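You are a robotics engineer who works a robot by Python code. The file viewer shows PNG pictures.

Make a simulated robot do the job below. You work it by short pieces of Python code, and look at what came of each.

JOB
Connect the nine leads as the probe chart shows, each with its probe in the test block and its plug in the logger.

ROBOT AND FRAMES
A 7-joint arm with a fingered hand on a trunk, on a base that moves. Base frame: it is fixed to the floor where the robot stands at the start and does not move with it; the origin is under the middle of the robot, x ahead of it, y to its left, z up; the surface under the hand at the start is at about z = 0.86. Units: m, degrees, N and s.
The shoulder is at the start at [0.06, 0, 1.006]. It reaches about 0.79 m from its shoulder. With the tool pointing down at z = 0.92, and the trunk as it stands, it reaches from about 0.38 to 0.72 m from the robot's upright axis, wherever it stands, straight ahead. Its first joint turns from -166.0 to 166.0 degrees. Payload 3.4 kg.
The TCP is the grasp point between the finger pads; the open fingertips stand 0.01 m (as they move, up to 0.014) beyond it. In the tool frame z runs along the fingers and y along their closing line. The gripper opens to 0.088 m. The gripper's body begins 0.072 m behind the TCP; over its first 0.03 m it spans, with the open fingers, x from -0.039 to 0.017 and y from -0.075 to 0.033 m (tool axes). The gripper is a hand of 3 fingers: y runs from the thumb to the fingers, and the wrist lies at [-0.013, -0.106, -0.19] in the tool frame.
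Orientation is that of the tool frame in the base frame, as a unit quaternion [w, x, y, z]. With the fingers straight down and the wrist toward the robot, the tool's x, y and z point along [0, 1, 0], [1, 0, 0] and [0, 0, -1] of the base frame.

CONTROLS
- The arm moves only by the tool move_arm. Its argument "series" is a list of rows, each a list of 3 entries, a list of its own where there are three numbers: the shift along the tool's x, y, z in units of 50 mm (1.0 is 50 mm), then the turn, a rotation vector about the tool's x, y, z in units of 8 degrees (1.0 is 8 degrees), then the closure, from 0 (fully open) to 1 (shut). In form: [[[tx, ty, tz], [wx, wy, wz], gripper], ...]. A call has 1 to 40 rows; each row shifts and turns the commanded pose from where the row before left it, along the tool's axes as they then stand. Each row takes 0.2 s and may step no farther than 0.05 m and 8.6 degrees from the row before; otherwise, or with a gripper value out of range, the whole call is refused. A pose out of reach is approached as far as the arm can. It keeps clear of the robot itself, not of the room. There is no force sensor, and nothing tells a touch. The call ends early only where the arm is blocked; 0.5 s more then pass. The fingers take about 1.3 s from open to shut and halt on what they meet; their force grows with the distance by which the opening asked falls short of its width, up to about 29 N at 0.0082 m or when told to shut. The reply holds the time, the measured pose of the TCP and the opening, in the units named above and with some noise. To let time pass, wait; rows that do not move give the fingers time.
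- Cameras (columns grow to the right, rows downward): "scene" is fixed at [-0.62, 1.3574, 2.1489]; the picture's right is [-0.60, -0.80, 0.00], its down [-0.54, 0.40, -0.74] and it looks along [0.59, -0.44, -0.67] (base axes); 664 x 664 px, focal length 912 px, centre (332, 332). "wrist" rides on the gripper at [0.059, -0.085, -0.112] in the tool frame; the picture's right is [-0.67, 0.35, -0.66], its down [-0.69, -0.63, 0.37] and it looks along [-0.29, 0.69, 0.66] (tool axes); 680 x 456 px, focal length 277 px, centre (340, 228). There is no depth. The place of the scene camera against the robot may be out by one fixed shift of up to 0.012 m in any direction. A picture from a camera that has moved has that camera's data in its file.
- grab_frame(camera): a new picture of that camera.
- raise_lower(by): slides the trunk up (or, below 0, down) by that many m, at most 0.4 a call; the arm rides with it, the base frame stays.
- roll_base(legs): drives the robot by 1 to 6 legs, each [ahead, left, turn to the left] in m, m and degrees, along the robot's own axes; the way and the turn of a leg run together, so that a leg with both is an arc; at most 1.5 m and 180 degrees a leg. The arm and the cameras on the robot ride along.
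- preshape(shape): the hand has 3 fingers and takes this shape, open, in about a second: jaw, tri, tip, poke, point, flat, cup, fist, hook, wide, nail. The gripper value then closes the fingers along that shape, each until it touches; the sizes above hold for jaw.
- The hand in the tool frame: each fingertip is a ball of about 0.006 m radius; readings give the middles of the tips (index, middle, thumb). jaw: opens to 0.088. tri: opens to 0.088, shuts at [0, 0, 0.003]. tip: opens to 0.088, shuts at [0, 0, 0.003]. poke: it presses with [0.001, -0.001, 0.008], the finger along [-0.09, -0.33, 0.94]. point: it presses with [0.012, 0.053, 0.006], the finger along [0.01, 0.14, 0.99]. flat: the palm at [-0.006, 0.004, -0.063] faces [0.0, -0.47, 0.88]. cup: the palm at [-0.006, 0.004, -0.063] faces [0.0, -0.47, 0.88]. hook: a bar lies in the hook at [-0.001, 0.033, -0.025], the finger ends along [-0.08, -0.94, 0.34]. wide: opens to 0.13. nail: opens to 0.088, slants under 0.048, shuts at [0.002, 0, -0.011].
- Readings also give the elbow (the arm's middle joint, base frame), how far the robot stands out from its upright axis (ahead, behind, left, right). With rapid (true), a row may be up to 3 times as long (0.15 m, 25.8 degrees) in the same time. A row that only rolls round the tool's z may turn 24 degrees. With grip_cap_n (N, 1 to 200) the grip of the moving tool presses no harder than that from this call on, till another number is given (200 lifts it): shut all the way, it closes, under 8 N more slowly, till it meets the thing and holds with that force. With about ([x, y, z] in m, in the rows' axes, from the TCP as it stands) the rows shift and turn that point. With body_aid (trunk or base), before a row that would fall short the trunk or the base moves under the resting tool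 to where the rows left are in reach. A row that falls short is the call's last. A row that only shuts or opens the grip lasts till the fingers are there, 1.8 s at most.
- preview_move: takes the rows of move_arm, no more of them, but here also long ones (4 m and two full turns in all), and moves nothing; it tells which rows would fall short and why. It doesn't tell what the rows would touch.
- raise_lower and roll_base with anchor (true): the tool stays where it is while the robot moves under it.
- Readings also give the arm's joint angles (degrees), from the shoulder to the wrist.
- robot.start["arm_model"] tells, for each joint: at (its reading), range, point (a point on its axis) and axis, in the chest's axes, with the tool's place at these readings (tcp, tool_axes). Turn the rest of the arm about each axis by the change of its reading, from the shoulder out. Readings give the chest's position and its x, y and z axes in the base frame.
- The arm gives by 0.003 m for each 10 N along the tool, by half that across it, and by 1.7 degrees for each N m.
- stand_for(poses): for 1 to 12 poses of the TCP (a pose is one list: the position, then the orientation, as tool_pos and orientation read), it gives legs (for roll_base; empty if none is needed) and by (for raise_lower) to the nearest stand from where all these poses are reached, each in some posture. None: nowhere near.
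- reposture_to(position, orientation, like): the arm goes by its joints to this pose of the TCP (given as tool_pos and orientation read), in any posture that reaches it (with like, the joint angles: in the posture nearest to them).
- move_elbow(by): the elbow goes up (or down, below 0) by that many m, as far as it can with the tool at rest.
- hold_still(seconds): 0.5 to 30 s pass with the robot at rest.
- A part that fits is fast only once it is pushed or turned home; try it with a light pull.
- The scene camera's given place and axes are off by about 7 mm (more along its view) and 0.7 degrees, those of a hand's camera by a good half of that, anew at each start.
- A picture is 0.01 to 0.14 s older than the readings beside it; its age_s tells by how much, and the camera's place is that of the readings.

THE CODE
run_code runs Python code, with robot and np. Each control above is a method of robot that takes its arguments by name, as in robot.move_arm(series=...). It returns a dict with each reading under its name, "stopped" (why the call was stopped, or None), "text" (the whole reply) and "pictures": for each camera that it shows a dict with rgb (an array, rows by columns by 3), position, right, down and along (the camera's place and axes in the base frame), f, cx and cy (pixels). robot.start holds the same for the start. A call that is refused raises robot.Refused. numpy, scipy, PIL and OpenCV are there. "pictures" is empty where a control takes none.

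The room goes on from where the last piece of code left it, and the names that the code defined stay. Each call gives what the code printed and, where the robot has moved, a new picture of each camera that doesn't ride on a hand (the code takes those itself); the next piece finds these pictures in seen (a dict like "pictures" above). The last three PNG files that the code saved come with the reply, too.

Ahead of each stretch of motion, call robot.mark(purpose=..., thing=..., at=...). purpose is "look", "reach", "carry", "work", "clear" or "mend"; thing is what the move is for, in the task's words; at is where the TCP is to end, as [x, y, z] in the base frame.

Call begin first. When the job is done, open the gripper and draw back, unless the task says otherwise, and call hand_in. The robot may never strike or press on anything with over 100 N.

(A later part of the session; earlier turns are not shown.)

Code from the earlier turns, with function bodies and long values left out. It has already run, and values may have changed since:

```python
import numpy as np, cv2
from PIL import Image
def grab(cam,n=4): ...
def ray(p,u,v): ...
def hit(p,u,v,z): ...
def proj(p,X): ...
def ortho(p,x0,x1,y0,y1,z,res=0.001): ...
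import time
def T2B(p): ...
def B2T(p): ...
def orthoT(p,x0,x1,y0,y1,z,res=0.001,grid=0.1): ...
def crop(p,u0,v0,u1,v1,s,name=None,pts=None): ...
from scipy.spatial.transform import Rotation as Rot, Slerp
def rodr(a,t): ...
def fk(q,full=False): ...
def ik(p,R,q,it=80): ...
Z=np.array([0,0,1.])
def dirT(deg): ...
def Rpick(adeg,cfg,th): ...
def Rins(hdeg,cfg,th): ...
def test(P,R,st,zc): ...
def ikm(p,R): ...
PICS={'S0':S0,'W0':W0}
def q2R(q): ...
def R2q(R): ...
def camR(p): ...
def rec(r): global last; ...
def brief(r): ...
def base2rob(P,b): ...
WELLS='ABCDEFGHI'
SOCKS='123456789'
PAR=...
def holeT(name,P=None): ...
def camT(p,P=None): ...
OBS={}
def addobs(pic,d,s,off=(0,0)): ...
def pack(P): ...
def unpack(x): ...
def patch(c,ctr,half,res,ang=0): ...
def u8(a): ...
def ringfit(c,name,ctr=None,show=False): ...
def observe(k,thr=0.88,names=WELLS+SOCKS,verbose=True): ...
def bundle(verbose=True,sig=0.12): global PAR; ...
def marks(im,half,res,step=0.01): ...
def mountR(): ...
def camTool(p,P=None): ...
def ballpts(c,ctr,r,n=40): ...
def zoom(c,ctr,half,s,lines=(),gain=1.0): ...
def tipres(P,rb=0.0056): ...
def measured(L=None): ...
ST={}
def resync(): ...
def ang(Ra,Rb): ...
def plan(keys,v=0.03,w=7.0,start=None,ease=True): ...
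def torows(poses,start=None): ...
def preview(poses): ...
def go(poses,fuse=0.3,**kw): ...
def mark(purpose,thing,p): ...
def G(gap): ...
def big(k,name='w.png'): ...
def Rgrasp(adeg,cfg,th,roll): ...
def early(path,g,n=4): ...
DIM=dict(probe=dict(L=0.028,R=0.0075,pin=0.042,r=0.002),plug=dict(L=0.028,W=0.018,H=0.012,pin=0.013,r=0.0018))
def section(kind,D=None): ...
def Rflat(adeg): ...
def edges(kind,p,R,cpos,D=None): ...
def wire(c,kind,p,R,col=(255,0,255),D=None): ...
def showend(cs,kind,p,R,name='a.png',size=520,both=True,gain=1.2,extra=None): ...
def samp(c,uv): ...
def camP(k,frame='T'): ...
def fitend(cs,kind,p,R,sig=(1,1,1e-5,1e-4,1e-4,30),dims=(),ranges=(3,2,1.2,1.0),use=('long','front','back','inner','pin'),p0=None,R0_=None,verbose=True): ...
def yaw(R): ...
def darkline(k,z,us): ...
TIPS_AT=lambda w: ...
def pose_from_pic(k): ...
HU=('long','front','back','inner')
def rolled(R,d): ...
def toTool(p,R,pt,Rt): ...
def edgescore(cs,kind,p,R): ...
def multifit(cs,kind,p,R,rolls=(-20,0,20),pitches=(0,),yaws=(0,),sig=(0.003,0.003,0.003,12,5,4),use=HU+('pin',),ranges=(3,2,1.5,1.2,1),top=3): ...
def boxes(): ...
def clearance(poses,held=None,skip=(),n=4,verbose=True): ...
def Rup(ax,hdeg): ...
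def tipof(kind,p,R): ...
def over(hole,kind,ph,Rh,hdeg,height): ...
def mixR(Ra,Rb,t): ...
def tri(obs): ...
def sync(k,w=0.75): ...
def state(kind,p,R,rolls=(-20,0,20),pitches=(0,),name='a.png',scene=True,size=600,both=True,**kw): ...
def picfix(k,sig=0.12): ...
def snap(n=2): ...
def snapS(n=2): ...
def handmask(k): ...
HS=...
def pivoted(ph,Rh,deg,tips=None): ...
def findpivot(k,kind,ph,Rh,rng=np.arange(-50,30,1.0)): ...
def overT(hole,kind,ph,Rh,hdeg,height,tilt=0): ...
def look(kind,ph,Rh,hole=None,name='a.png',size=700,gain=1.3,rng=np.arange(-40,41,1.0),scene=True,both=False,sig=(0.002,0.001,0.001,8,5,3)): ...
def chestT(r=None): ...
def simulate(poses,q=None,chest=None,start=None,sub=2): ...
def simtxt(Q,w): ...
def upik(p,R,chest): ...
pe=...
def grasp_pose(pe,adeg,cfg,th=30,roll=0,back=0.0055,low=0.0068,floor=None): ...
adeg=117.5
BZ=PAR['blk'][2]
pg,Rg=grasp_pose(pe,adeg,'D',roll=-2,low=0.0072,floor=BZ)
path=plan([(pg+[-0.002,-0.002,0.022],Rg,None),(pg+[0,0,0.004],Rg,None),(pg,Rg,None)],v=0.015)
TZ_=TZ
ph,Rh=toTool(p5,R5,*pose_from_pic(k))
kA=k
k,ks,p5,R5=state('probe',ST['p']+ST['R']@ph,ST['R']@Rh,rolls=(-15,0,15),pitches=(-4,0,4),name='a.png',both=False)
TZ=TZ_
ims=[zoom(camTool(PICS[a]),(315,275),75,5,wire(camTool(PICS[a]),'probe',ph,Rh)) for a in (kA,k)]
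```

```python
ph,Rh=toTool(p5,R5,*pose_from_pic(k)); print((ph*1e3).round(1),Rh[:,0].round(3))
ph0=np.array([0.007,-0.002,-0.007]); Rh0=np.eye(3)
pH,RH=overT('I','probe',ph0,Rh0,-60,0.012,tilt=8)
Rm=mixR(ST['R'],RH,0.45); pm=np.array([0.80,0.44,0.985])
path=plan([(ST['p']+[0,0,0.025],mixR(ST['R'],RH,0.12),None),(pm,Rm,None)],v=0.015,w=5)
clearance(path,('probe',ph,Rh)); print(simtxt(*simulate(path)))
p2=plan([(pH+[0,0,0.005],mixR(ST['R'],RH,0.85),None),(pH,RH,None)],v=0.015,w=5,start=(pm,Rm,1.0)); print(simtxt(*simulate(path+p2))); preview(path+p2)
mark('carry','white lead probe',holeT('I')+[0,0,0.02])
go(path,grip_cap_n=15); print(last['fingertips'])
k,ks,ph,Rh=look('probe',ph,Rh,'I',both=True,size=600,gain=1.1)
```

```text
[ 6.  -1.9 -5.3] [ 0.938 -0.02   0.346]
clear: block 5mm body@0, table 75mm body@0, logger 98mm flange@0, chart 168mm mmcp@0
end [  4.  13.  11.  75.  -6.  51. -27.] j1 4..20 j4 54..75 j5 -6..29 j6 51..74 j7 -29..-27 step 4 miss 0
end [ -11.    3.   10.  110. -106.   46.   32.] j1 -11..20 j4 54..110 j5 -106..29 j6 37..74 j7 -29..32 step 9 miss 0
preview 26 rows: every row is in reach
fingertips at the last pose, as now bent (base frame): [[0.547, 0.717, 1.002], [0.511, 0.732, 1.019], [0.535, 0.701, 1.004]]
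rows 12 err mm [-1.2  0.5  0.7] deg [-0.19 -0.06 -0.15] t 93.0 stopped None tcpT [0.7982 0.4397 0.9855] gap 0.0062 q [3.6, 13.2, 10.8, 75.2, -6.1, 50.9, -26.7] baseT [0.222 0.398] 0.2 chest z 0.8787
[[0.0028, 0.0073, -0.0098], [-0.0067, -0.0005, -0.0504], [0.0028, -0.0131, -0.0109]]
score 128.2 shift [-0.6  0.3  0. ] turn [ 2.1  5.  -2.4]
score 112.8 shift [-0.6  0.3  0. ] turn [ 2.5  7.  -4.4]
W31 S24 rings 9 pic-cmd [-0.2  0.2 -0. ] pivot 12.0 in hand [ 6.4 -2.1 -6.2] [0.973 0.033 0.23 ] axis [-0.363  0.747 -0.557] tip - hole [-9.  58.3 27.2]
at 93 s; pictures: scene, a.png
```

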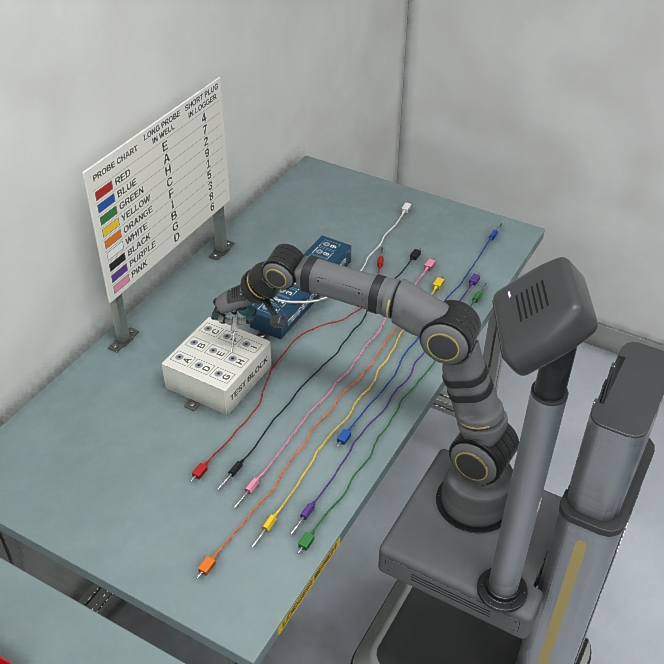

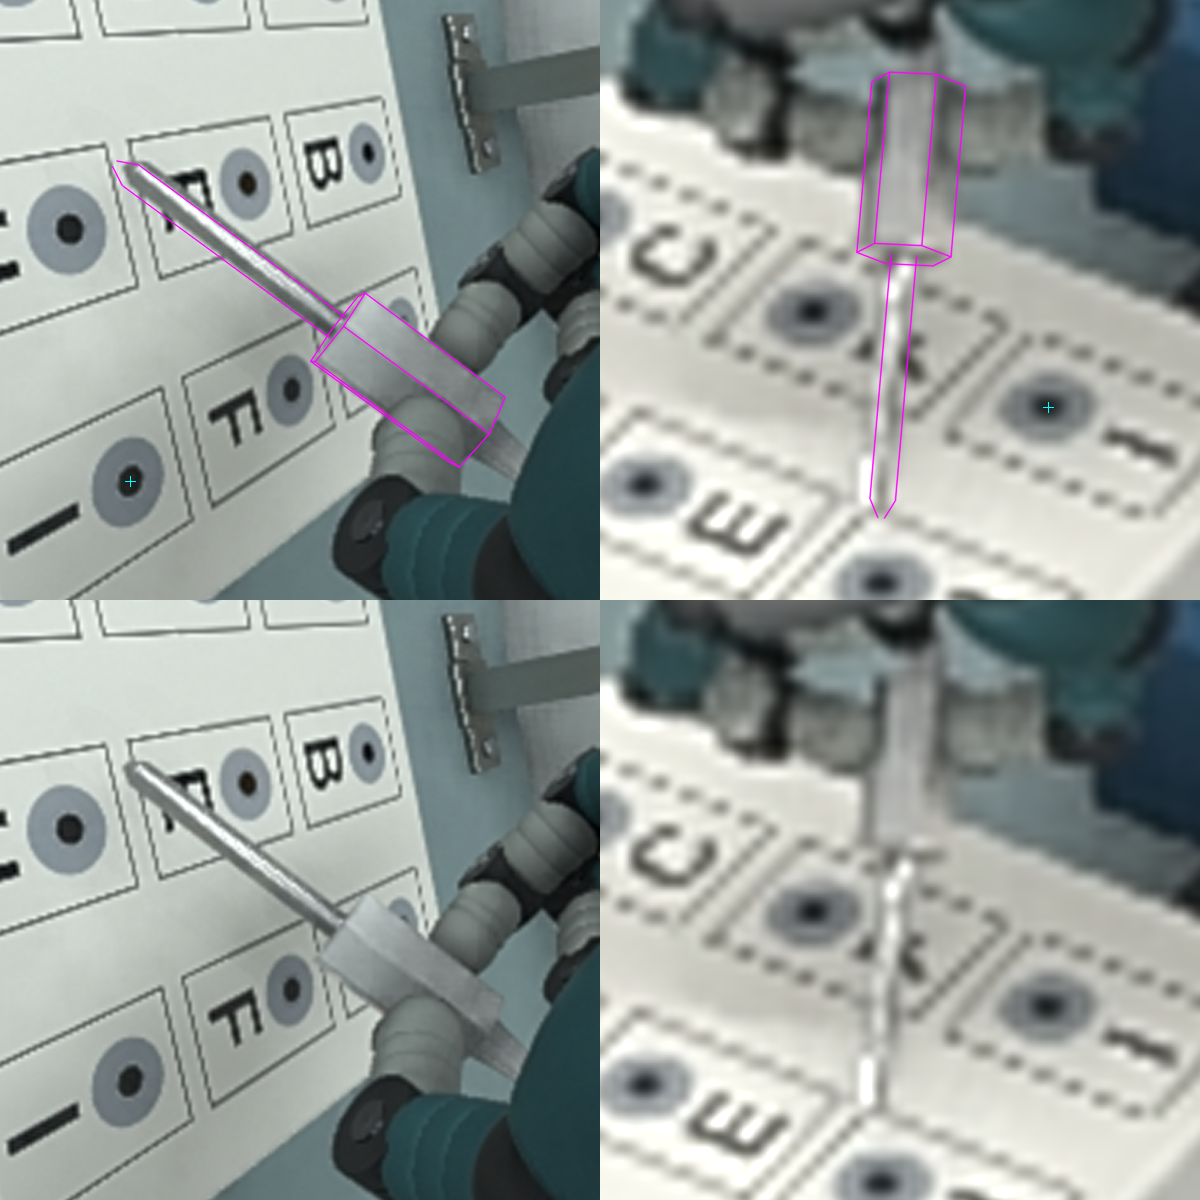

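```python
sync(k)
path=plan([(pH+[0,0,0.005],mixR(ST['R'],RH,0.8),None),(pH,RH,None)],v=0.015,w=5)
clearance(path,('probe',ph,Rh)); clearance(path,('probe',ph0,Rh0))
go(path); print(last['fingertips'])
k,ks,ph,Rh=look('probe',ph,Rh,'I',both=True,size=600,gain=1.1); big(k)
```

```text
clear: block 12mm pin@13, table 78mm camera@13, logger 101mm pin@13, chart 199mm ipip@0
clear: block 12mm pin@13, table 78mm camera@13, logger 111mm pin@13, chart 199mm ipip@0
rows 14 err mm [-0.6 -0.8 -0.2] deg [-0.23  0.1  -0.08] t 96.9 stopped None tcpT [0.7913 0.4156 1.0039] gap 0.006 q [-11.5, 3.4, 9.4, 110.3, -105.5, 45.7, 31.8] baseT [0.222 0.398] 0.2 chest z 0.8787
[[0.0028, 0.0073, -0.0098], [-0.0067, -0.0005, -0.0504], [0.0024, -0.0121, -0.0108]]
score 157.9 shift [-0.4 -0.8 -1.4] turn [-1.1  2.7 -4. ]
score 157.1 shift [-0.4 -0.8 -1.4] turn [-1.1  2.8 -4. ]
W32 S25 rings 5 pic-cmd [ 0.2 -0.6 -0.1] pivot 0.0 in hand [ 5.6 -1.3 -4.9] [0.956 0.101 0.275] axis [ 0.156 -0.074 -0.985] tip - hole [ 14.6 -13.6  13.2]
at 97 s; pictures: scene, a.png, w.png
```

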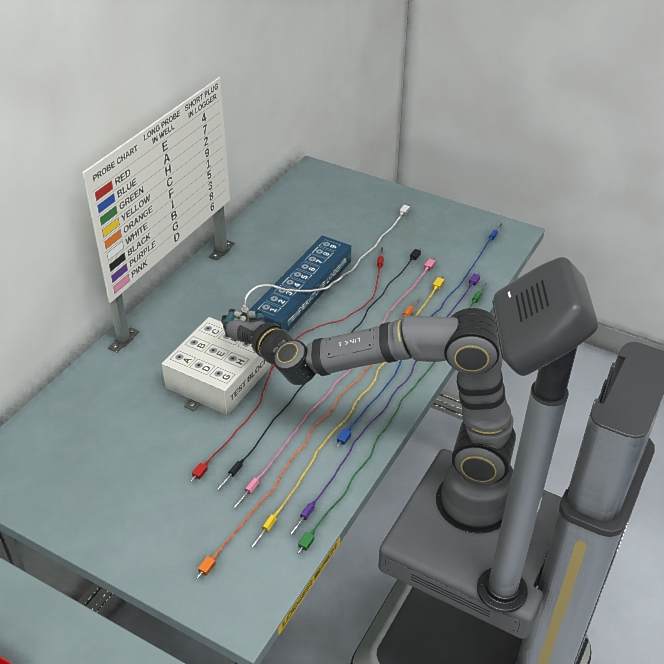

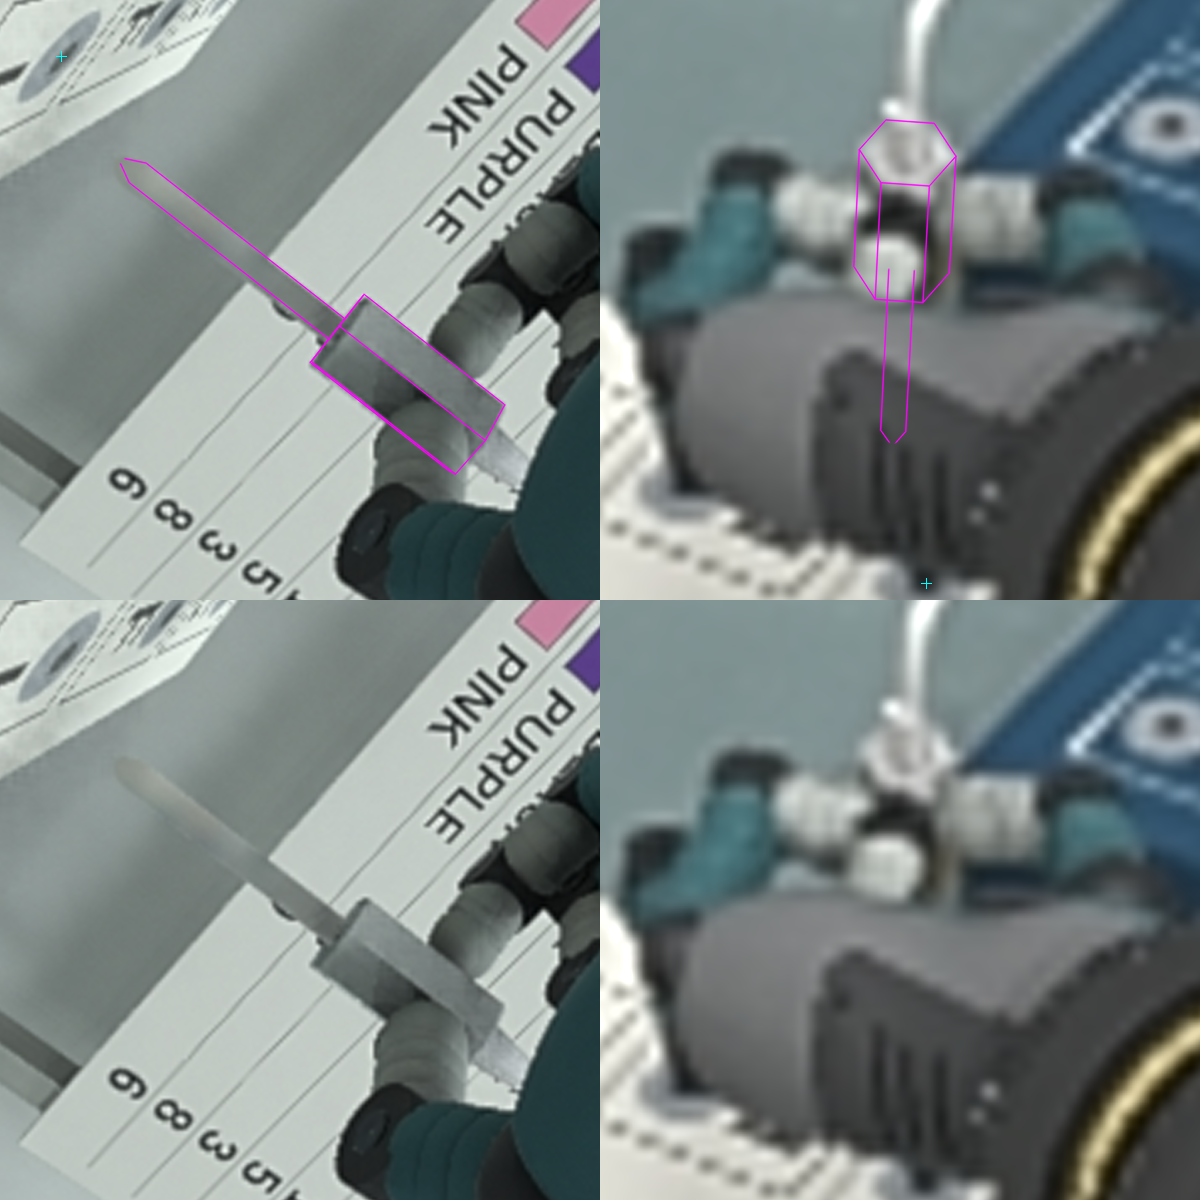

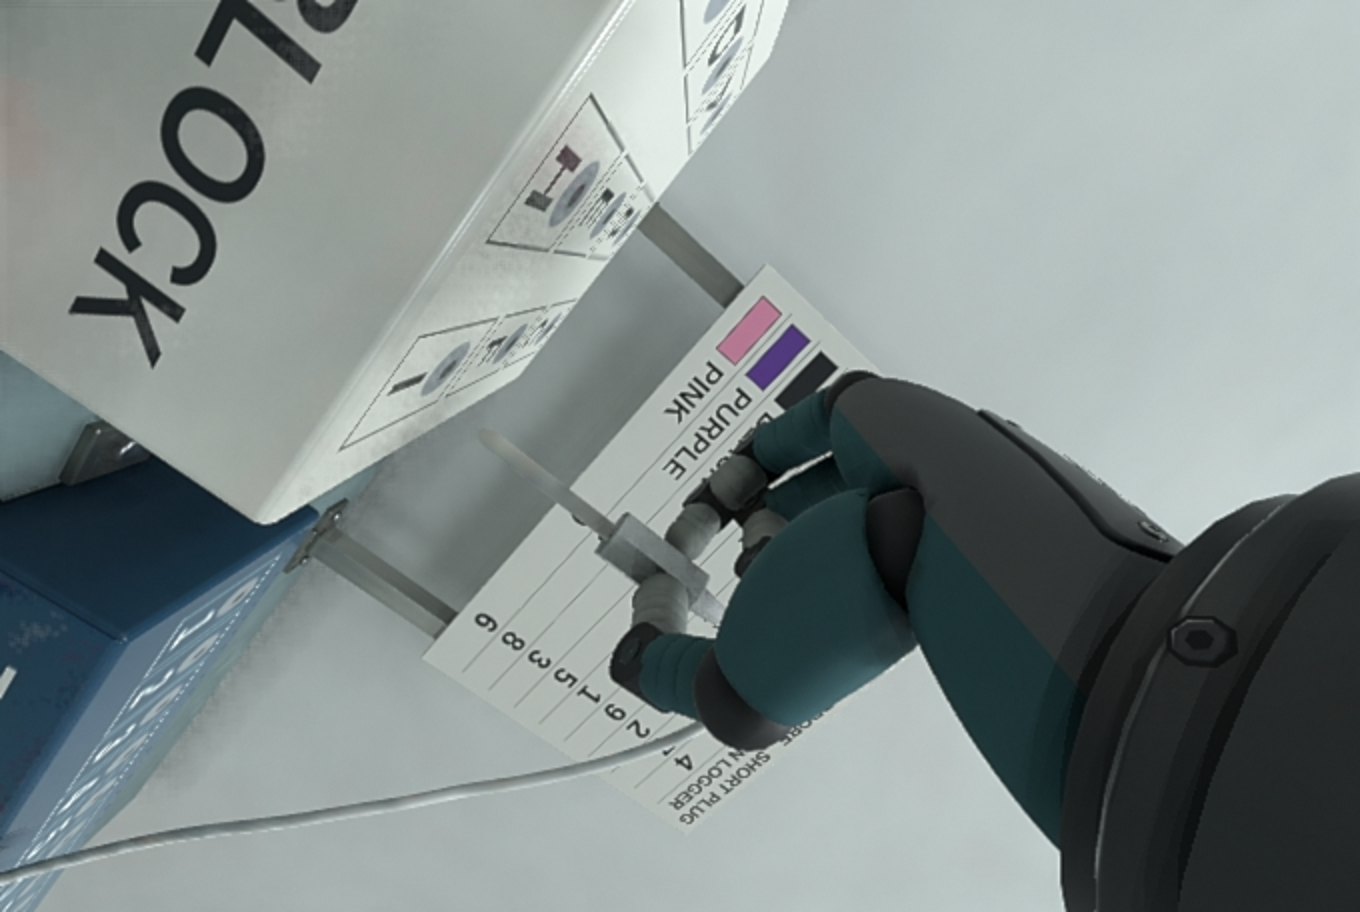

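```python
def scenemask(ks,pt,Rt,pend):
    """pixels of the scene picture where the hand lies in front of the held end"""
    c=camT(PICS[ks]); m=np.zeros(c['rgb'].shape[:2],np.uint8); dref=(pend-c['position'])@c['along']
    C=pt+HS[:,:3]@Rt.T
    for i,j in [(0,1),(1,2),(2,4),(8,5),(5,7),(9,10),(10,11),(11,12),(12,14),(4,13),(7,13),(13,14),(14,15),(15,16),(16,17),(16,18)]:
        if min((C[i]-c['position'])@c['along']-HS[i,3],(C[j]-c['position'])@c['along']-HS[j,3])<dref-0.004:
            ri,rj=(0.008,0.018) if j==18 else (HS[i,3],HS[j,3])
            cv2.fillConvexPoly(m,cv2.convexHull(np.round(np.vstack([ballpts(c,C[i],ri),ballpts(c,C[j],rj)])).astype(np.int32)),1)
    c['mask']=m; return c
ph31=np.array([6.4,-2.1,-6.2])*1e-3
def Rax(ax,ref):
    ax=ax/np.linalg.norm(ax); y=np.cross(ref[:,2],ax); y/=np.linalg.norm(y); return np.stack([ax,y,np.cross(ax,y)],1)
Rh31=Rax(np.array([0.973,0.033,0.23]),Rh)
for kk,kks in [('W31','S24'),('W32','S25')]:
    pt,Rt=pose_from_pic(kk)
    for nm,cams in [('wrist',[camP(kk)]),('both',[camP(kk),scenemask(kks,pt,Rt,pt)])]:
        for st in (0,1):
            a,b=(ph31,Rh31) if st==0 else (ph,Rh)
            p5,R5=fitend(cams,'probe',pt+Rt@a,Rt@b,sig=(0.003,0.001,0.002,8,8,5),use=HU+('pin',),ranges=(2,1.5,1.2,1,1),verbose=False)
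            a,b=toTool(p5,R5,pt,Rt); print(kk,nm,st,(a*1e3).round(1),b[:,0].round(3),'tip',(tipof('probe',a,b)*1e3).round(1),round(edgescore(cams,'probe',p5,R5),1))
def strip(c,p,R,kind='probe',res=0.00006,half=0.012,gain=1.0,x0=-0.02,draw=True):
    """the picture unrolled along the end's axis"""
    D=DIM[kind]; a=R[:,0]; v=p-c['position']; side=np.cross(a,v); side/=np.linalg.norm(side)
    xs=np.arange(x0,D['L']/2+D['pin']+0.008,res); ys=np.arange(-half,half,res)
    im=u8(gain*samp(c,proj(c,p+xs[None,:,None]*a+ys[:,None,None]*side))).copy()
    if draw:
        nrm=np.cross(a,side)
        def to(X): d=X-c['position']; X2=c['position']+d*((p-c['position'])@nrm)/(d@nrm); return np.array([((X2-p)@a-x0)/res,((X2-p)@side+half)/res])
        for A,B,t in edges(kind,p,R,c['position']): cv2.line(im,tuple(np.round(to(A)*16).astype(int)),tuple(np.round(to(B)*16).astype(int)),(255,0,255),1,cv2.LINE_AA,4)
    return im
Image.fromarray(np.vstack([strip(camTool(PICS[kk]),ph31,Rh31,gain=1.3,draw=d) for kk,d in [('W31',True),('W32',True),('W32',False)]])).save('a.png')
```

```text
W31 wrist 0 [ 6.5 -2.4 -6.5] [0.955 0.076 0.288] tip [60.7  2.   9.9] 112.4
W31 wrist 1 [ 7.3 -3.3 -7.7] [0.979 0.031 0.199] tip [62.9 -1.6  3.6] 80.6
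W31 both 0 [ 6.3 -2.  -6. ] [0.953 0.08  0.293] tip [60.4  2.5 10.6] 137.2
W31 both 1 [ 6.2 -2.1 -6.1] [0.966 0.069 0.249] tip [61.   1.9  8. ] 110.3
W32 wrist 0 [ 6.2 -2.5 -6.2] [0.956 0.103 0.274] tip [60.5  3.4  9.4] 147.2
W32 wrist 1 [ 5.6 -1.7 -5.3] [0.938 0.135 0.318] tip [58.9  6.  12.7] 141.6
W32 both 0 [ 5.7 -1.5 -5.1] [0.957 0.1   0.274] tip [60.1  4.2 10.4] 165.5
W32 both 1 [ 5.7 -1.5 -5.1] [0.956 0.1   0.274] tip [60.   4.3 10.5] 164.8
at 97 s; pictures: a.png
```

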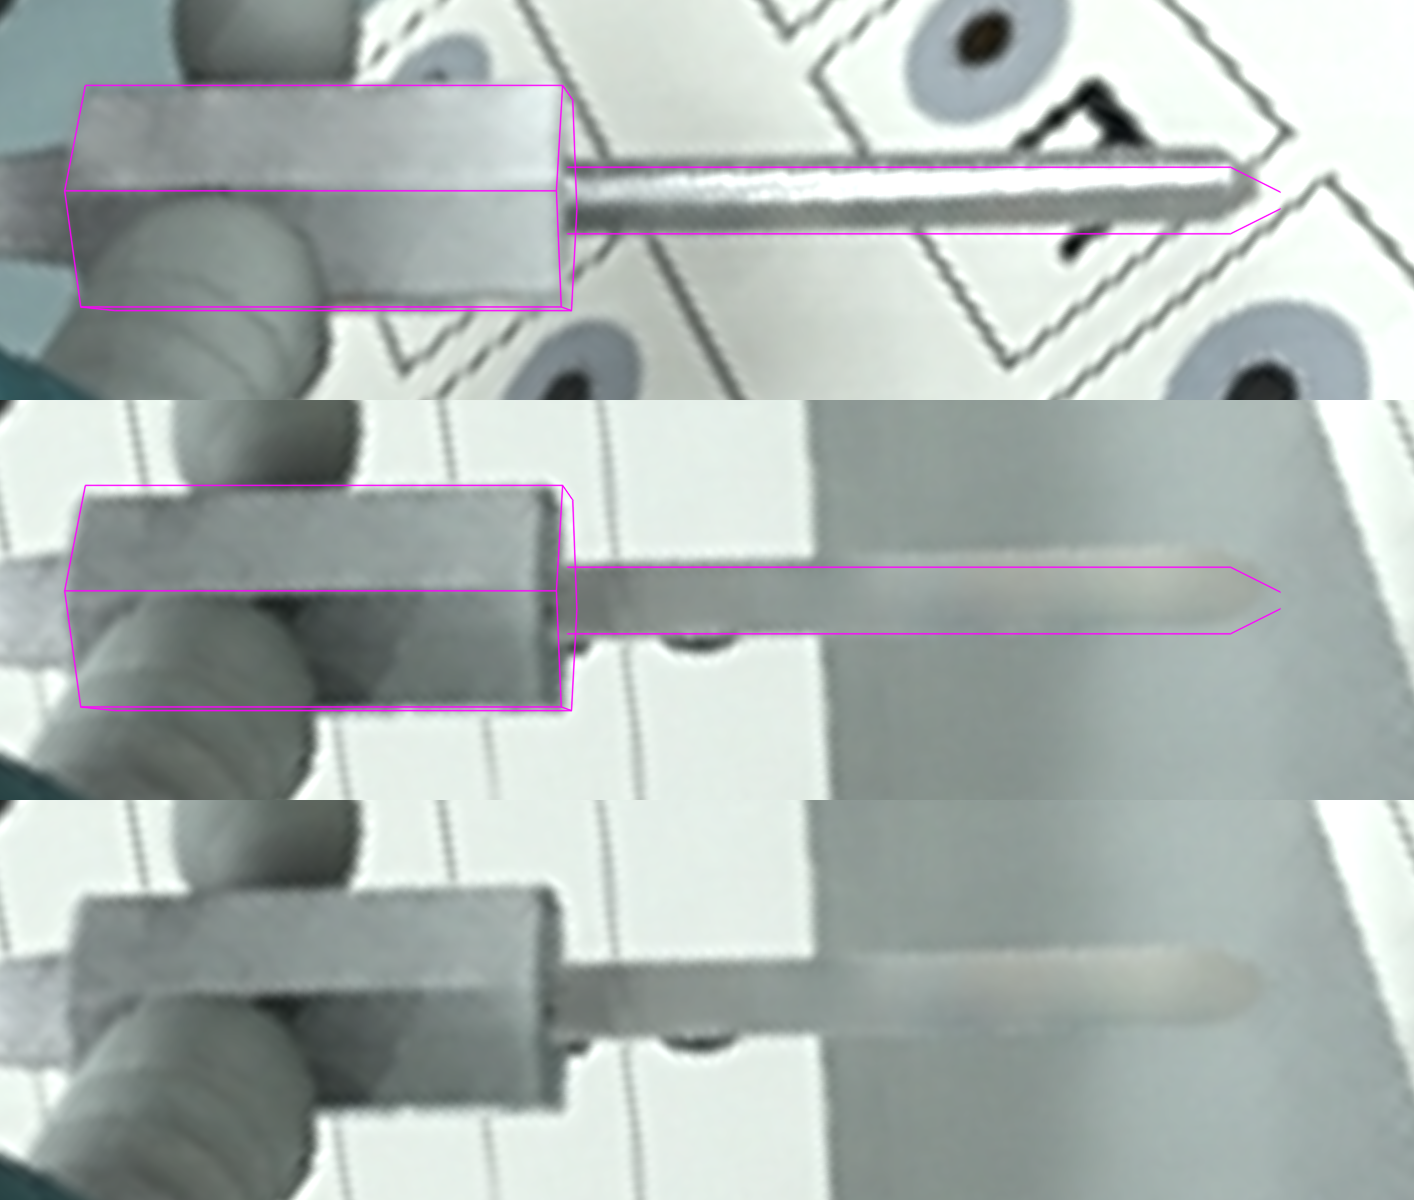

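```python
DIM['probe'].update(r=0.00222,pin=0.042)
def escore(cs,kind,p,R):
    """edge contrast along the outline, all edges at once"""
    tot=0
    for c in cs:
        E=edges(kind,p,R,c['position']); AB=proj(c,np.array([[a,b] for a,b,t in E])); UV=[];NN=[];W=[]
        for (A,B),(a,b,t) in zip(AB,E):
            ln=np.linalg.norm(B-A)
            if ln<2: continue
            n=max(1,int(ln/1.5)); s=(np.arange(n)+0.5)/n; UV.append(A+np.outer(s,B-A)); NN.append(np.tile([-(B-A)[1]/ln,(B-A)[0]/ln],(n,1))); W.append(np.full(n,ln/n*{'pin':0.7,'tip':1.5,'inner':0.8}.get(t,1)))
        uv=np.vstack(UV); nn=np.vstack(NN); w=np.concatenate(W)
        I=samp(c,uv[:,None,:]+np.array([-1.5,-0.5,0.5,1.5])[None,:,None]*nn[:,None,:])
        d=np.linalg.norm(np.diff(I,axis=1),axis=2); g=d[:,1]-0.5*(d[:,0]+d[:,2])
        H_,W_=c['rgb'].shape[:2]
        if c.get('mask') is not None: w=w*(c['mask'][np.clip(uv[:,1].astype(int),0,H_-1),np.clip(uv[:,0].astype(int),0,W_-1)]==0)
        tot+=(np.tanh(g/10)*w).sum()
    return tot
edgescore=escore
def search(cs,kind,p,R,sig=(0.001,0.001,0.001,4,3,3),n=250,it=7,seed=0,prior=1.0):
    """cross-entropy search over the pose, then the least-squares edge fit"""
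    rs=np.random.RandomState(seed); sig=np.array(sig,float); mu=np.zeros(6); C=np.eye(6); best=(-1e9,mu)
    def pose(x): x=x*sig; return p+R@x[:3],R@Rot.from_rotvec(x[3:],degrees=True).as_matrix()
    for i in range(it):
        X=np.vstack([best[1],rs.multivariate_normal(mu,C,n)]); s=np.array([escore(cs,kind,*pose(x))-prior*x@x for x in X]); o=np.argsort(-s)[:n//10]
        best=(s[o[0]],X[o[0]]); w=np.linspace(2,0.3,len(o)); mu=np.average(X[o],0,w); C=0.8*np.cov(X[o].T,aweights=w)*1.3+0.2*C*0.5
    a,b=pose(best[1]); s0=escore(cs,kind,a,b)
    a2,b2=fitend(cs,kind,a,b,sig=sig,use=HU+('pin',),ranges=(0.9,0.8),p0=p,R0_=R,verbose=False); s1=escore(cs,kind,a2,b2)
    return (a2,b2,s1) if s1>s0*0.97 else (a,b,s0)
t0=time.time(); res={}
for kk,kks in [('W31','S24'),('W32','S25')]:
    pt,Rt=pose_from_pic(kk)
    for nm,cams in [('wrist',[camP(kk)]),('both',[camP(kk),scenemask(kks,pt,Rt,pt)])]:
        for seed in (0,1):
            p5,R5,s=search(cams,'probe',pt+Rt@np.array([0.006,-0.002,-0.0058]),Rt@Rax(np.array([0.958,0.08,0.275]),Rh),seed=seed)
            a,b=toTool(p5,R5,pt,Rt); print(kk,nm,(a*1e3).round(1),b[:,0].round(3),'tip',(tipof('probe',a,b)*1e3).round(1),round(s,1)); res[kk,nm]=(a,b)
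print(time.time()-t0)
pt,Rt=pose_from_pic('W31'); a,b=res['W31','both']
Image.fromarray(np.vstack([strip(camTool(PICS[kk]),*res[kk,'both'],gain=1.3) for kk in ['W31','W32']]+[strip(camT(PICS['S24']),pt+Rt@a,Rt@b)])).save('a.png')
```

```text
W31 wrist [ 6.2 -2.  -6.2] [0.97  0.059 0.237] tip [60.5  1.3  7.1] 200.2
W31 wrist [ 6.1 -2.1 -6.3] [0.97  0.06  0.236] tip [60.5  1.2  6.9] 205.9
W31 both [ 6.4 -2.3 -6.6] [0.975 0.046 0.219] tip [61.   0.3  5.7] 241.5
W31 both [ 6.2 -2.3 -6.6] [0.969 0.062 0.24 ] tip [60.5  1.1  6.9] 241.1
W32 wrist [ 5.7 -2.3 -6.1] [ 0.99  -0.002  0.142] tip [61.2 -2.4  1.8] 204.4
W32 wrist [ 5.7 -2.  -5.9] [ 0.989 -0.001  0.148] tip [61.1 -2.   2.4] 205.6
W32 both [ 6.  -2.1 -5.6] [0.962 0.09  0.258] tip [59.8  2.9  8.9] 196.7
W32 both [ 6.1 -2.3 -5.9] [0.967 0.074 0.243] tip [60.3  1.9  7.7] 198.4
73.98872184753418
at 97 s; pictures: a.png
```

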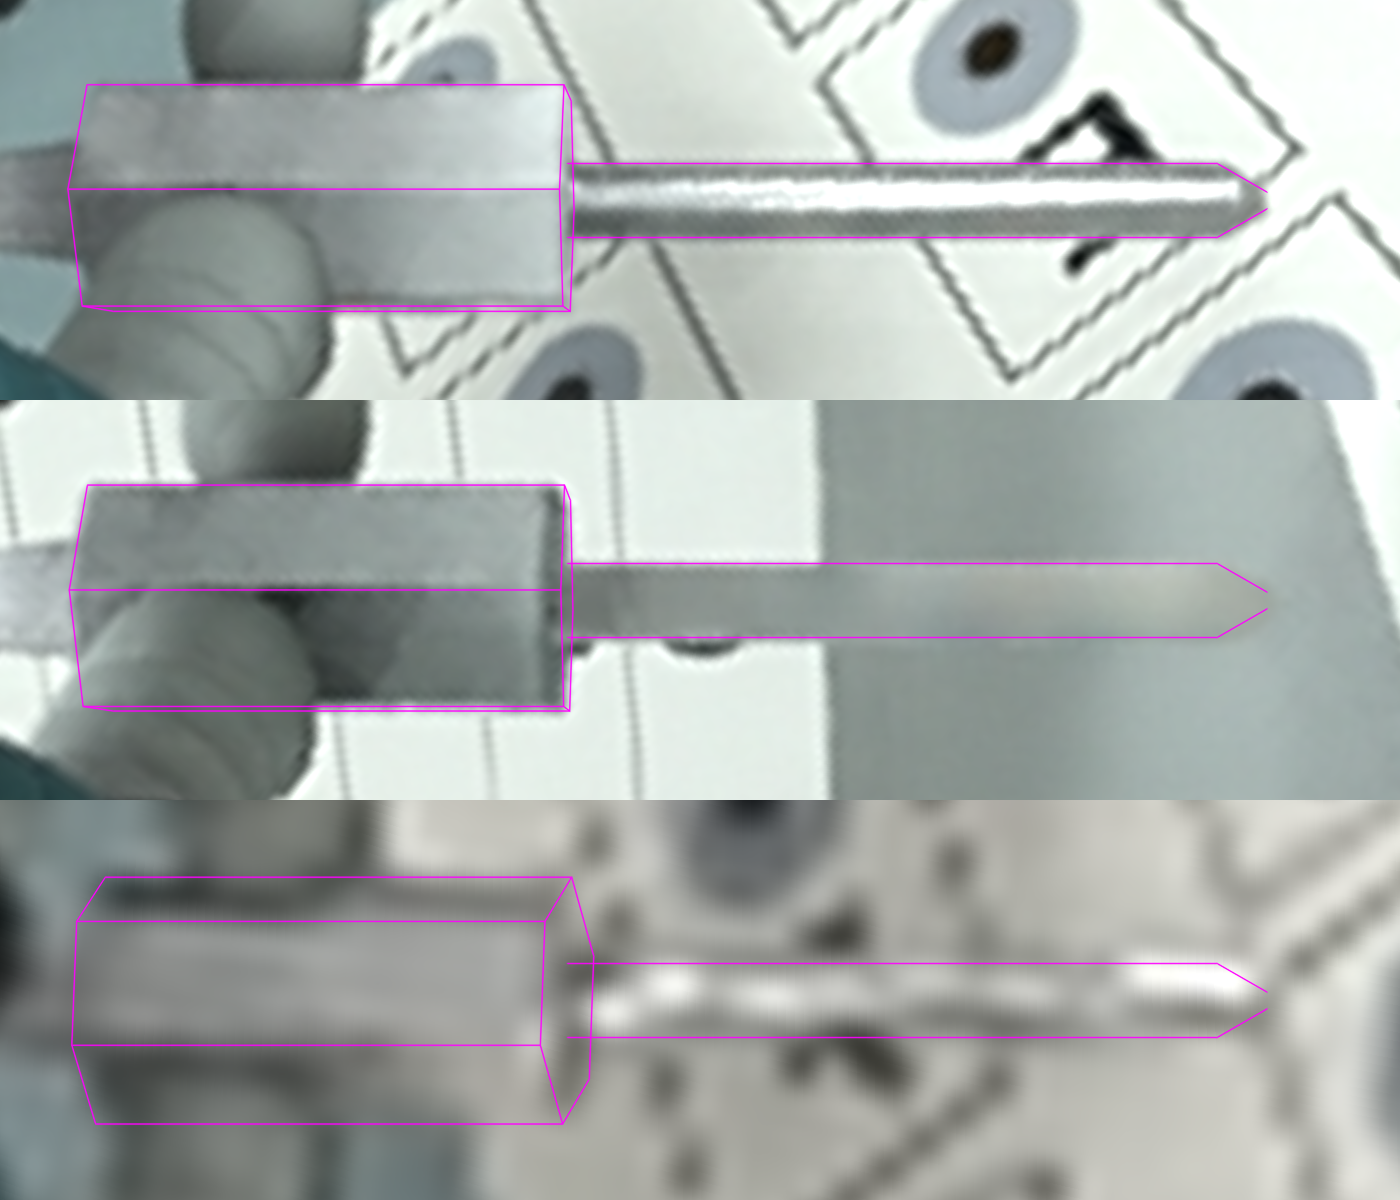

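```python
ph=np.array([6.1,-2.3,-6.1])*1e-3; tp_=np.array([60.4,1.4,7.1])*1e-3; Rh=Rax(tp_-ph,res['W31','both'][1])
sync('W32')
pH,RH=over('I','probe',ph,Rh,-55,0.003)
path=plan([(pH+[0,0,0.004],RH,None),(pH,RH,None)],v=0.008,w=4)
clearance(path,('probe',ph,Rh)); print(simtxt(*simulate(path)))
go(path); print(last['fingertips'])
def aim(hole,kind,ph,Rh,half=22,s=14,name='a.png',gain=1.1,scene=True):
    """the pin's tip and the hole in both cameras, with and without the expected outline"""
    k=snap(3); observe(k,verbose=False,names=[h for h in WELLS+SOCKS if h!=hole])
    if any(a==k for a,b in OBS): picfix(k)
    pt,Rt=pose_from_pic(k); p,R=pt+Rt@ph,Rt@Rh; H=holeT(hole); t=np.linspace(0,2*np.pi,40); circ=np.stack([np.cos(t),np.sin(t),0*t],1)
    print(k,'rings',[b for a,b in OBS if a==k],'pic-cmd',((pt-ST['p'])*1e3).round(1),'tip - hole',((tipof(kind,p,R)-H)*1e3).round(1))
    cols=[]; cams=[(camT(PICS[k]),half,s)]
    if scene: ks=snapS(3); cams.append((camT(PICS[ks]),half/2,2*s))
    for c,hf,sc in cams:
        L=wire(c,kind,p,R)+[(proj(c,H+0.0026*circ),(0,255,255)),(proj(c,H+0.008*circ),(0,255,255))]; ctr=proj(c,H+[0,0,0.004])
        cols.append(np.vstack([zoom(c,ctr,hf,sc,L,gain),zoom(c,ctr,hf,sc,(),gain)]))
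    Image.fromarray(np.hstack(cols)).save(name)
    Image.fromarray(np.vstack([strip(camTool(PICS[k]),ph,Rh,kind,gain=1.3,draw=d) for d in (True,False)])).save('strip.png')
    return k
k=aim('I','probe',ph,Rh)
```

```text
clear: block 3mm pin@4, table 73mm pin@4, logger 102mm pin@0, chart 216mm ipip@0
end [-10.   0.   9. 111. -98.  35.  24.] j1 -11..-10 j4 110..111 j5 -104..-97 j6 35..44 j7 23..31 step 4 miss 0
rows 5 err mm [-0.1 -0.7  0.8] deg [-0.11 -0.03  0.18] t 98.3 stopped None tcpT [0.789  0.4242 0.995 ] gap 0.006 q [-10.3, 0.0, 8.7, 111.4, -97.6, 35.1, 23.8] baseT [0.222 0.398] 0.2 chest z 0.8778
[[0.0028, 0.0073, -0.0098], [-0.0067, -0.0005, -0.0504], [0.0024, -0.0121, -0.0108]]
W33 rings ['A', 'B', 'C', 'D', 'F', 'G', 'H'] pic-cmd [0.1 0.2 0. ] tip - hole [ 0.1 -0.1  3.2]
at 98 s; pictures: scene, a.png, strip.png
```

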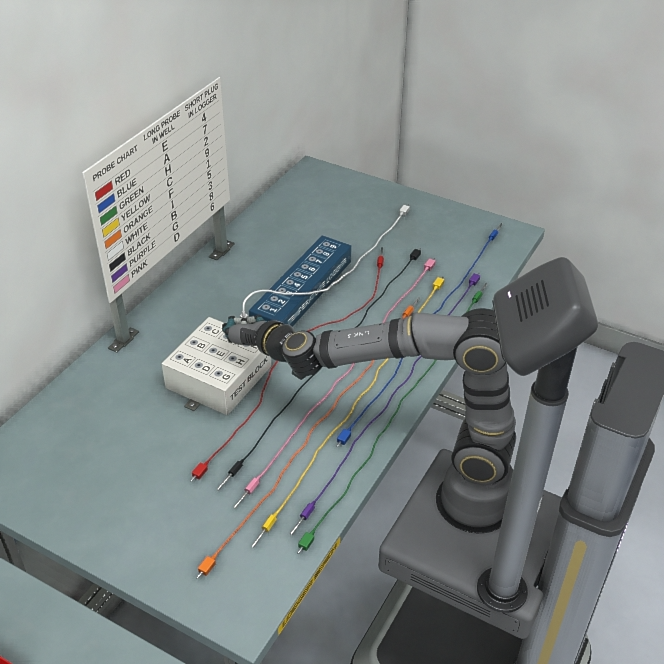

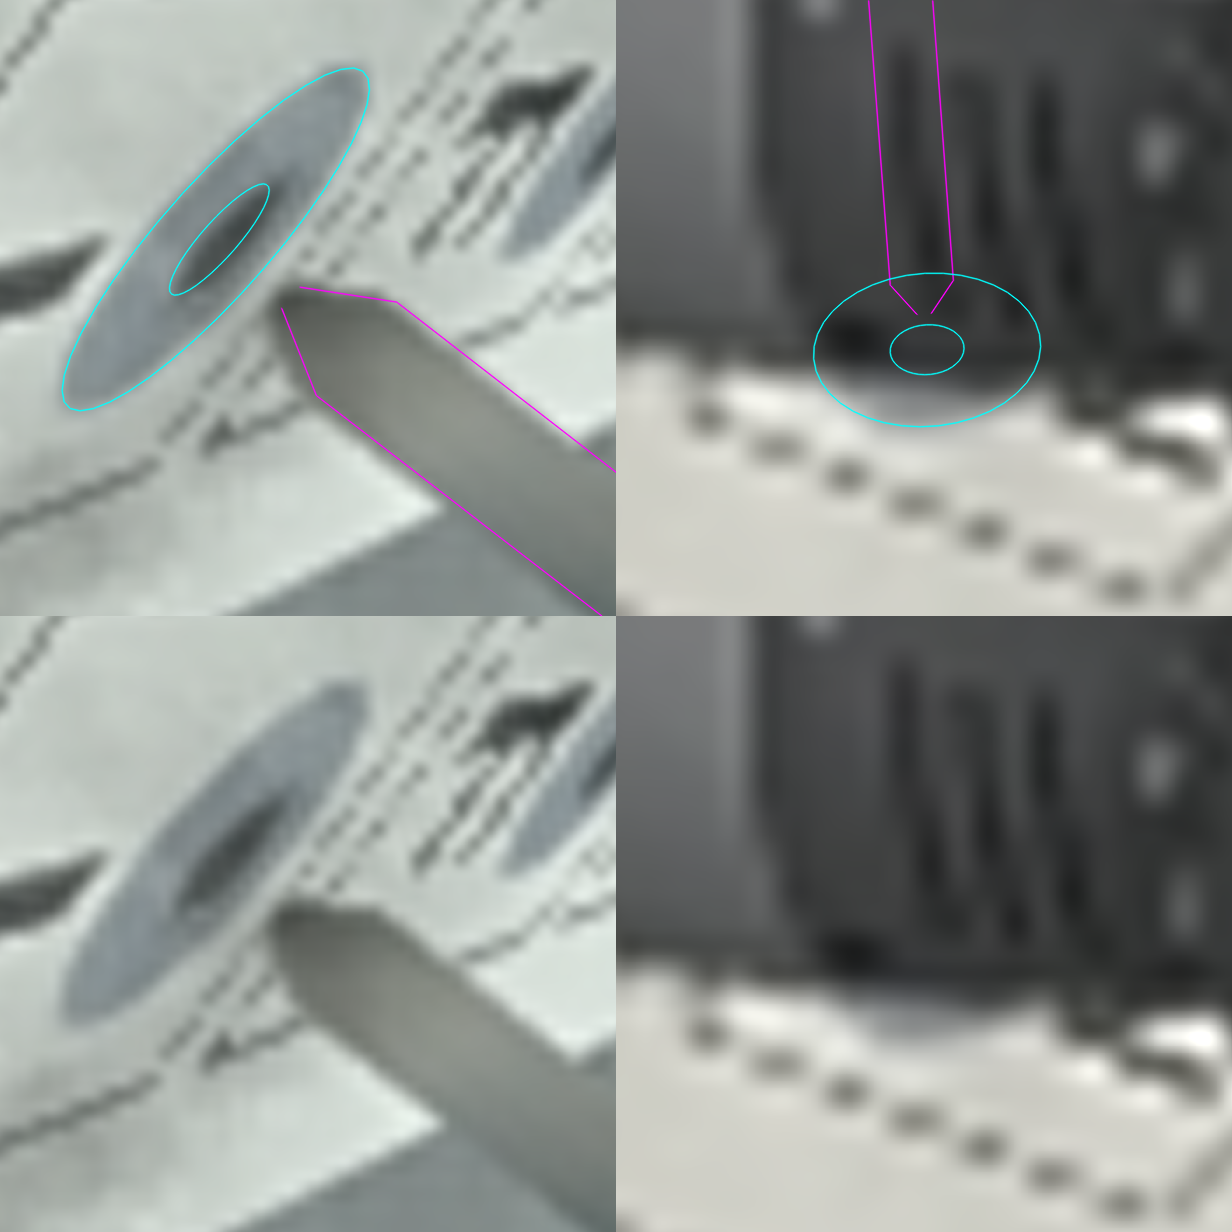

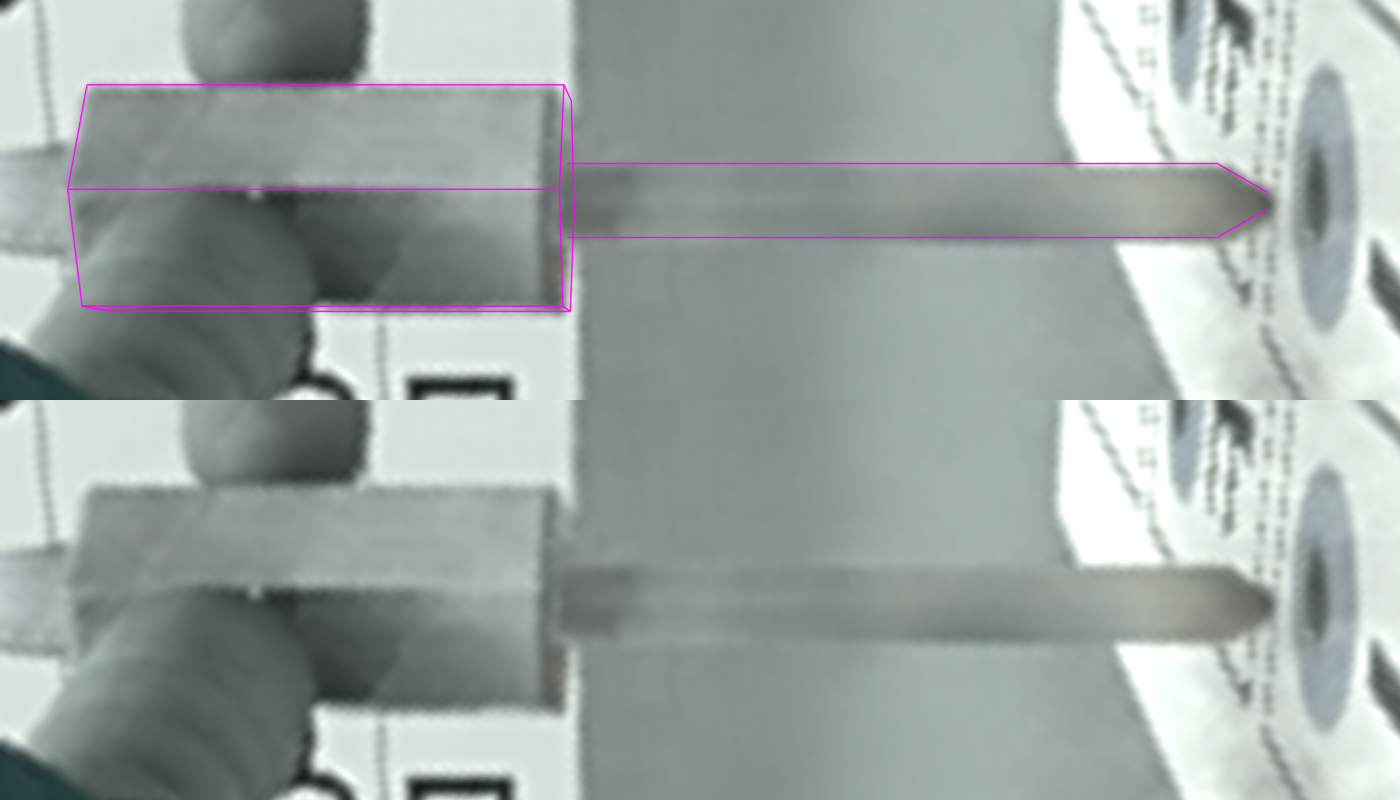

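```python
sync(k)
mark('work','white lead probe',over('I','probe',ph,Rh,-55,-0.042)[0])
go(plan([(pH+[0,0,-0.007],RH,None)],v=0.003)); print(last['fingertips'])
k=aim('I','probe',ph,Rh,scene=False)
```

```text
rows 4 err mm [ 0.1  1.5 -0.7] deg [-0.1  -0.03  0.2 ] t 99.4 stopped None tcpT [0.788  0.4268 0.986 ] gap 0.0058 q [-10.4, 0.4, 8.7, 112.3, -99.4, 35.5, 26.1] baseT [0.222 0.398] 0.2 chest z 0.8778
[[0.0028, 0.0073, -0.0098], [-0.0067, -0.0005, -0.0504], [0.0024, -0.0121, -0.0108]]
W34 rings ['D'] pic-cmd [ 1.1  0.2 -0.2] tip - hole [ 1.1  0.6 -4.5]
at 99 s; pictures: scene, a.png, strip.png
```

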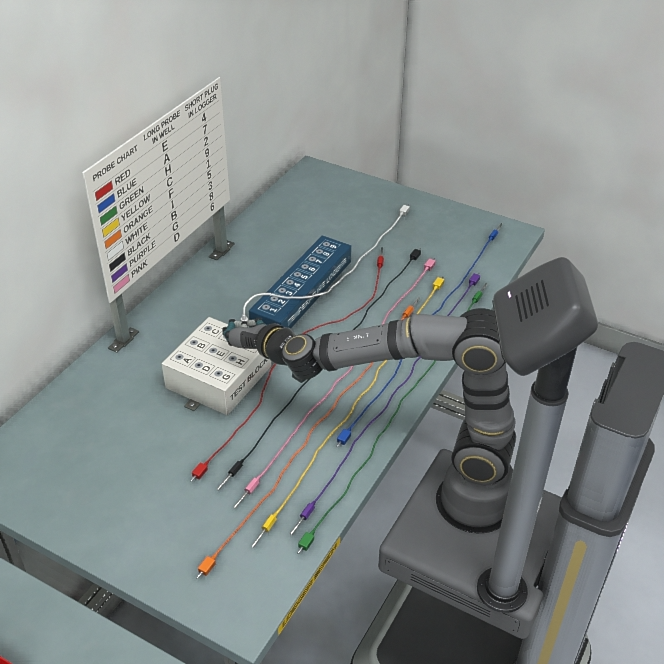

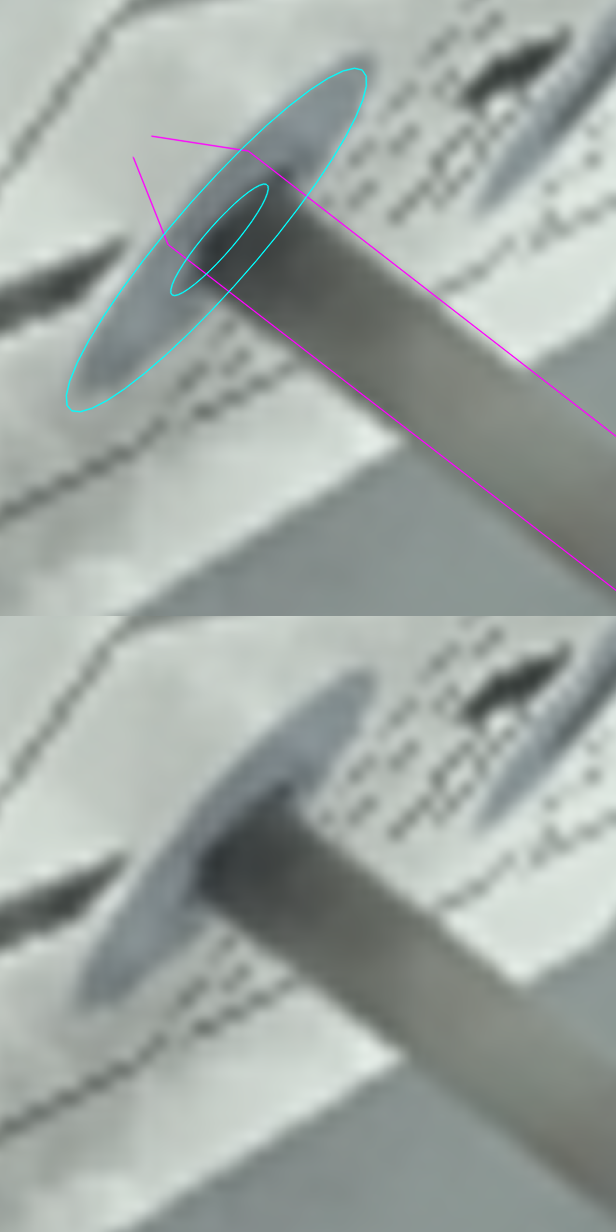

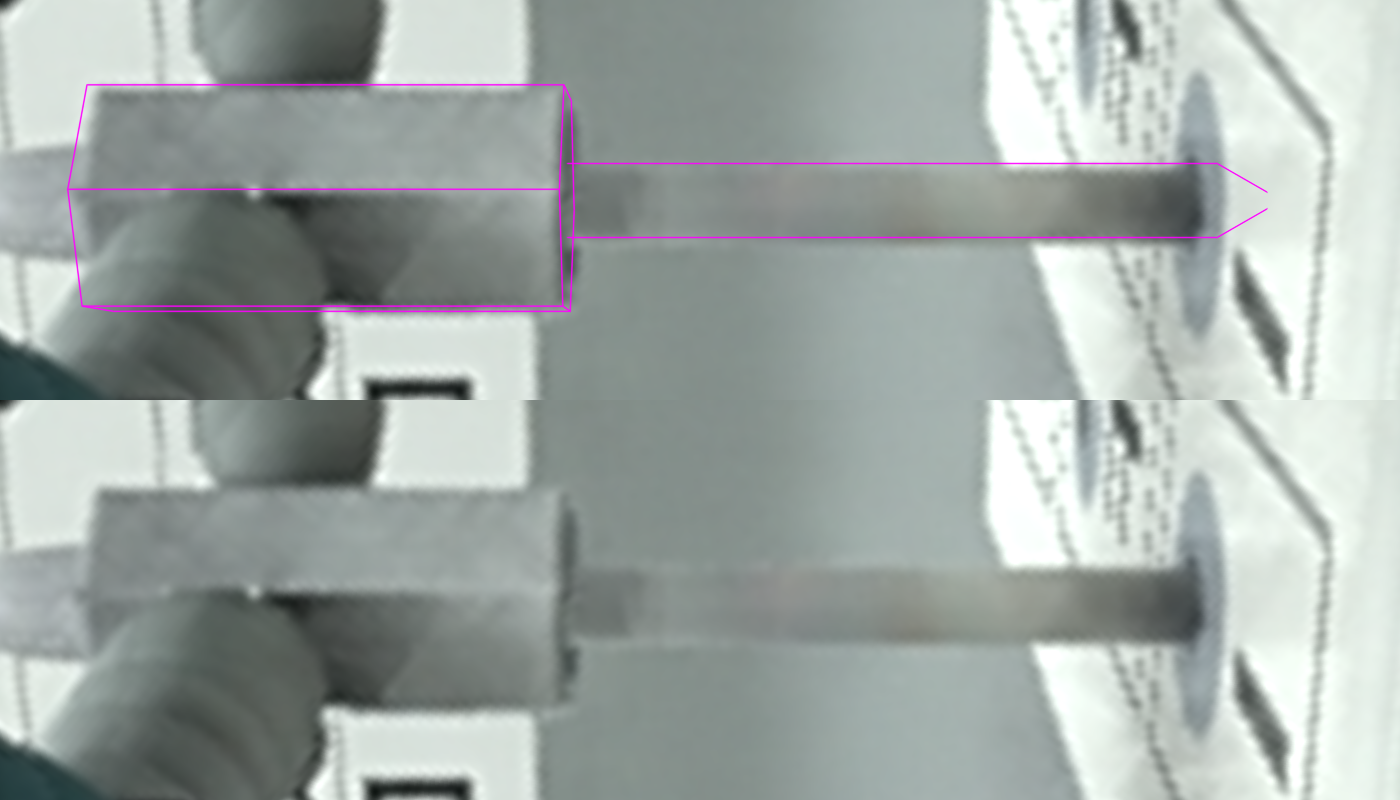

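```python
pI,_=over('I','probe',ph,Rh,-55,-0.042)
path=plan([(pI+[0,0,0.006],RH,None),(pI+[0,0,-0.001],RH,None)],v=0.007)
clearance(path); print(simtxt(*simulate(path)))
go(path,fuse=0); print(last['fingertips'])
def seat(hole,kind,ph,Rh,name='a.png'):
    k=snap(3); ks=snapS(3); pt,Rt=pose_from_pic(k); H=holeT(hole)
    Rw=Rt@Rh; Rw=Rax(-Z,Rw); pw=H+[0,0,0.014]
    cw=camT(PICS[k]); cs=camT(PICS[ks])
    cols=[]
    for c in (cw,cs):
        half=c['f']*0.03/((pw-c['position'])@c['along']); s=280/half+1e-6
        cols.append(np.vstack([zoom(c,proj(c,pw),half,s,w,1.25)[:560,:560] for w in (wire(c,kind,pw,Rw)+[(proj(c,H),(0,255,255))],())]))
    Image.fromarray(np.hstack(cols)).save(name)
    Image.fromarray(np.vstack([strip(camTool(PICS[k]),ph,Rh,kind,gain=1.3,draw=d) for d in (True,False)])).save('strip.png')
    print(k,'pic-cmd',((pt-ST['p'])*1e3).round(1)); return k
k=seat('I','probe',ph,Rh)
```

```text
clear: block 11mm ipip@6, table 40mm camera@6, logger 99mm tip_@6, chart 223mm ipip@5
end [ -11.    4.    9.  116. -109.   38.   37.] j1 -11..-11 j4 112..116 j5 -109..-100 j6 36..38 j7 27..37 step 2 miss 0
rows 7 err mm [-0.1  0.3  1. ] deg [-0.01 -0.14  0.25] t 101.4 stopped None tcpT [0.7888 0.4267 0.9494] gap 0.0057 q [-10.5, 3.4, 8.7, 116.4, -108.9, 37.4, 37.4] baseT [0.222 0.398] 0.2 chest z 0.8778
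[[0.0028, 0.0073, -0.0098], [-0.0067, -0.0005, -0.0504], [0.001, -0.013, -0.0114]]
W35 pic-cmd [-0.3  0.4 -0.3]
at 101 s; pictures: scene, a.png, strip.png
```

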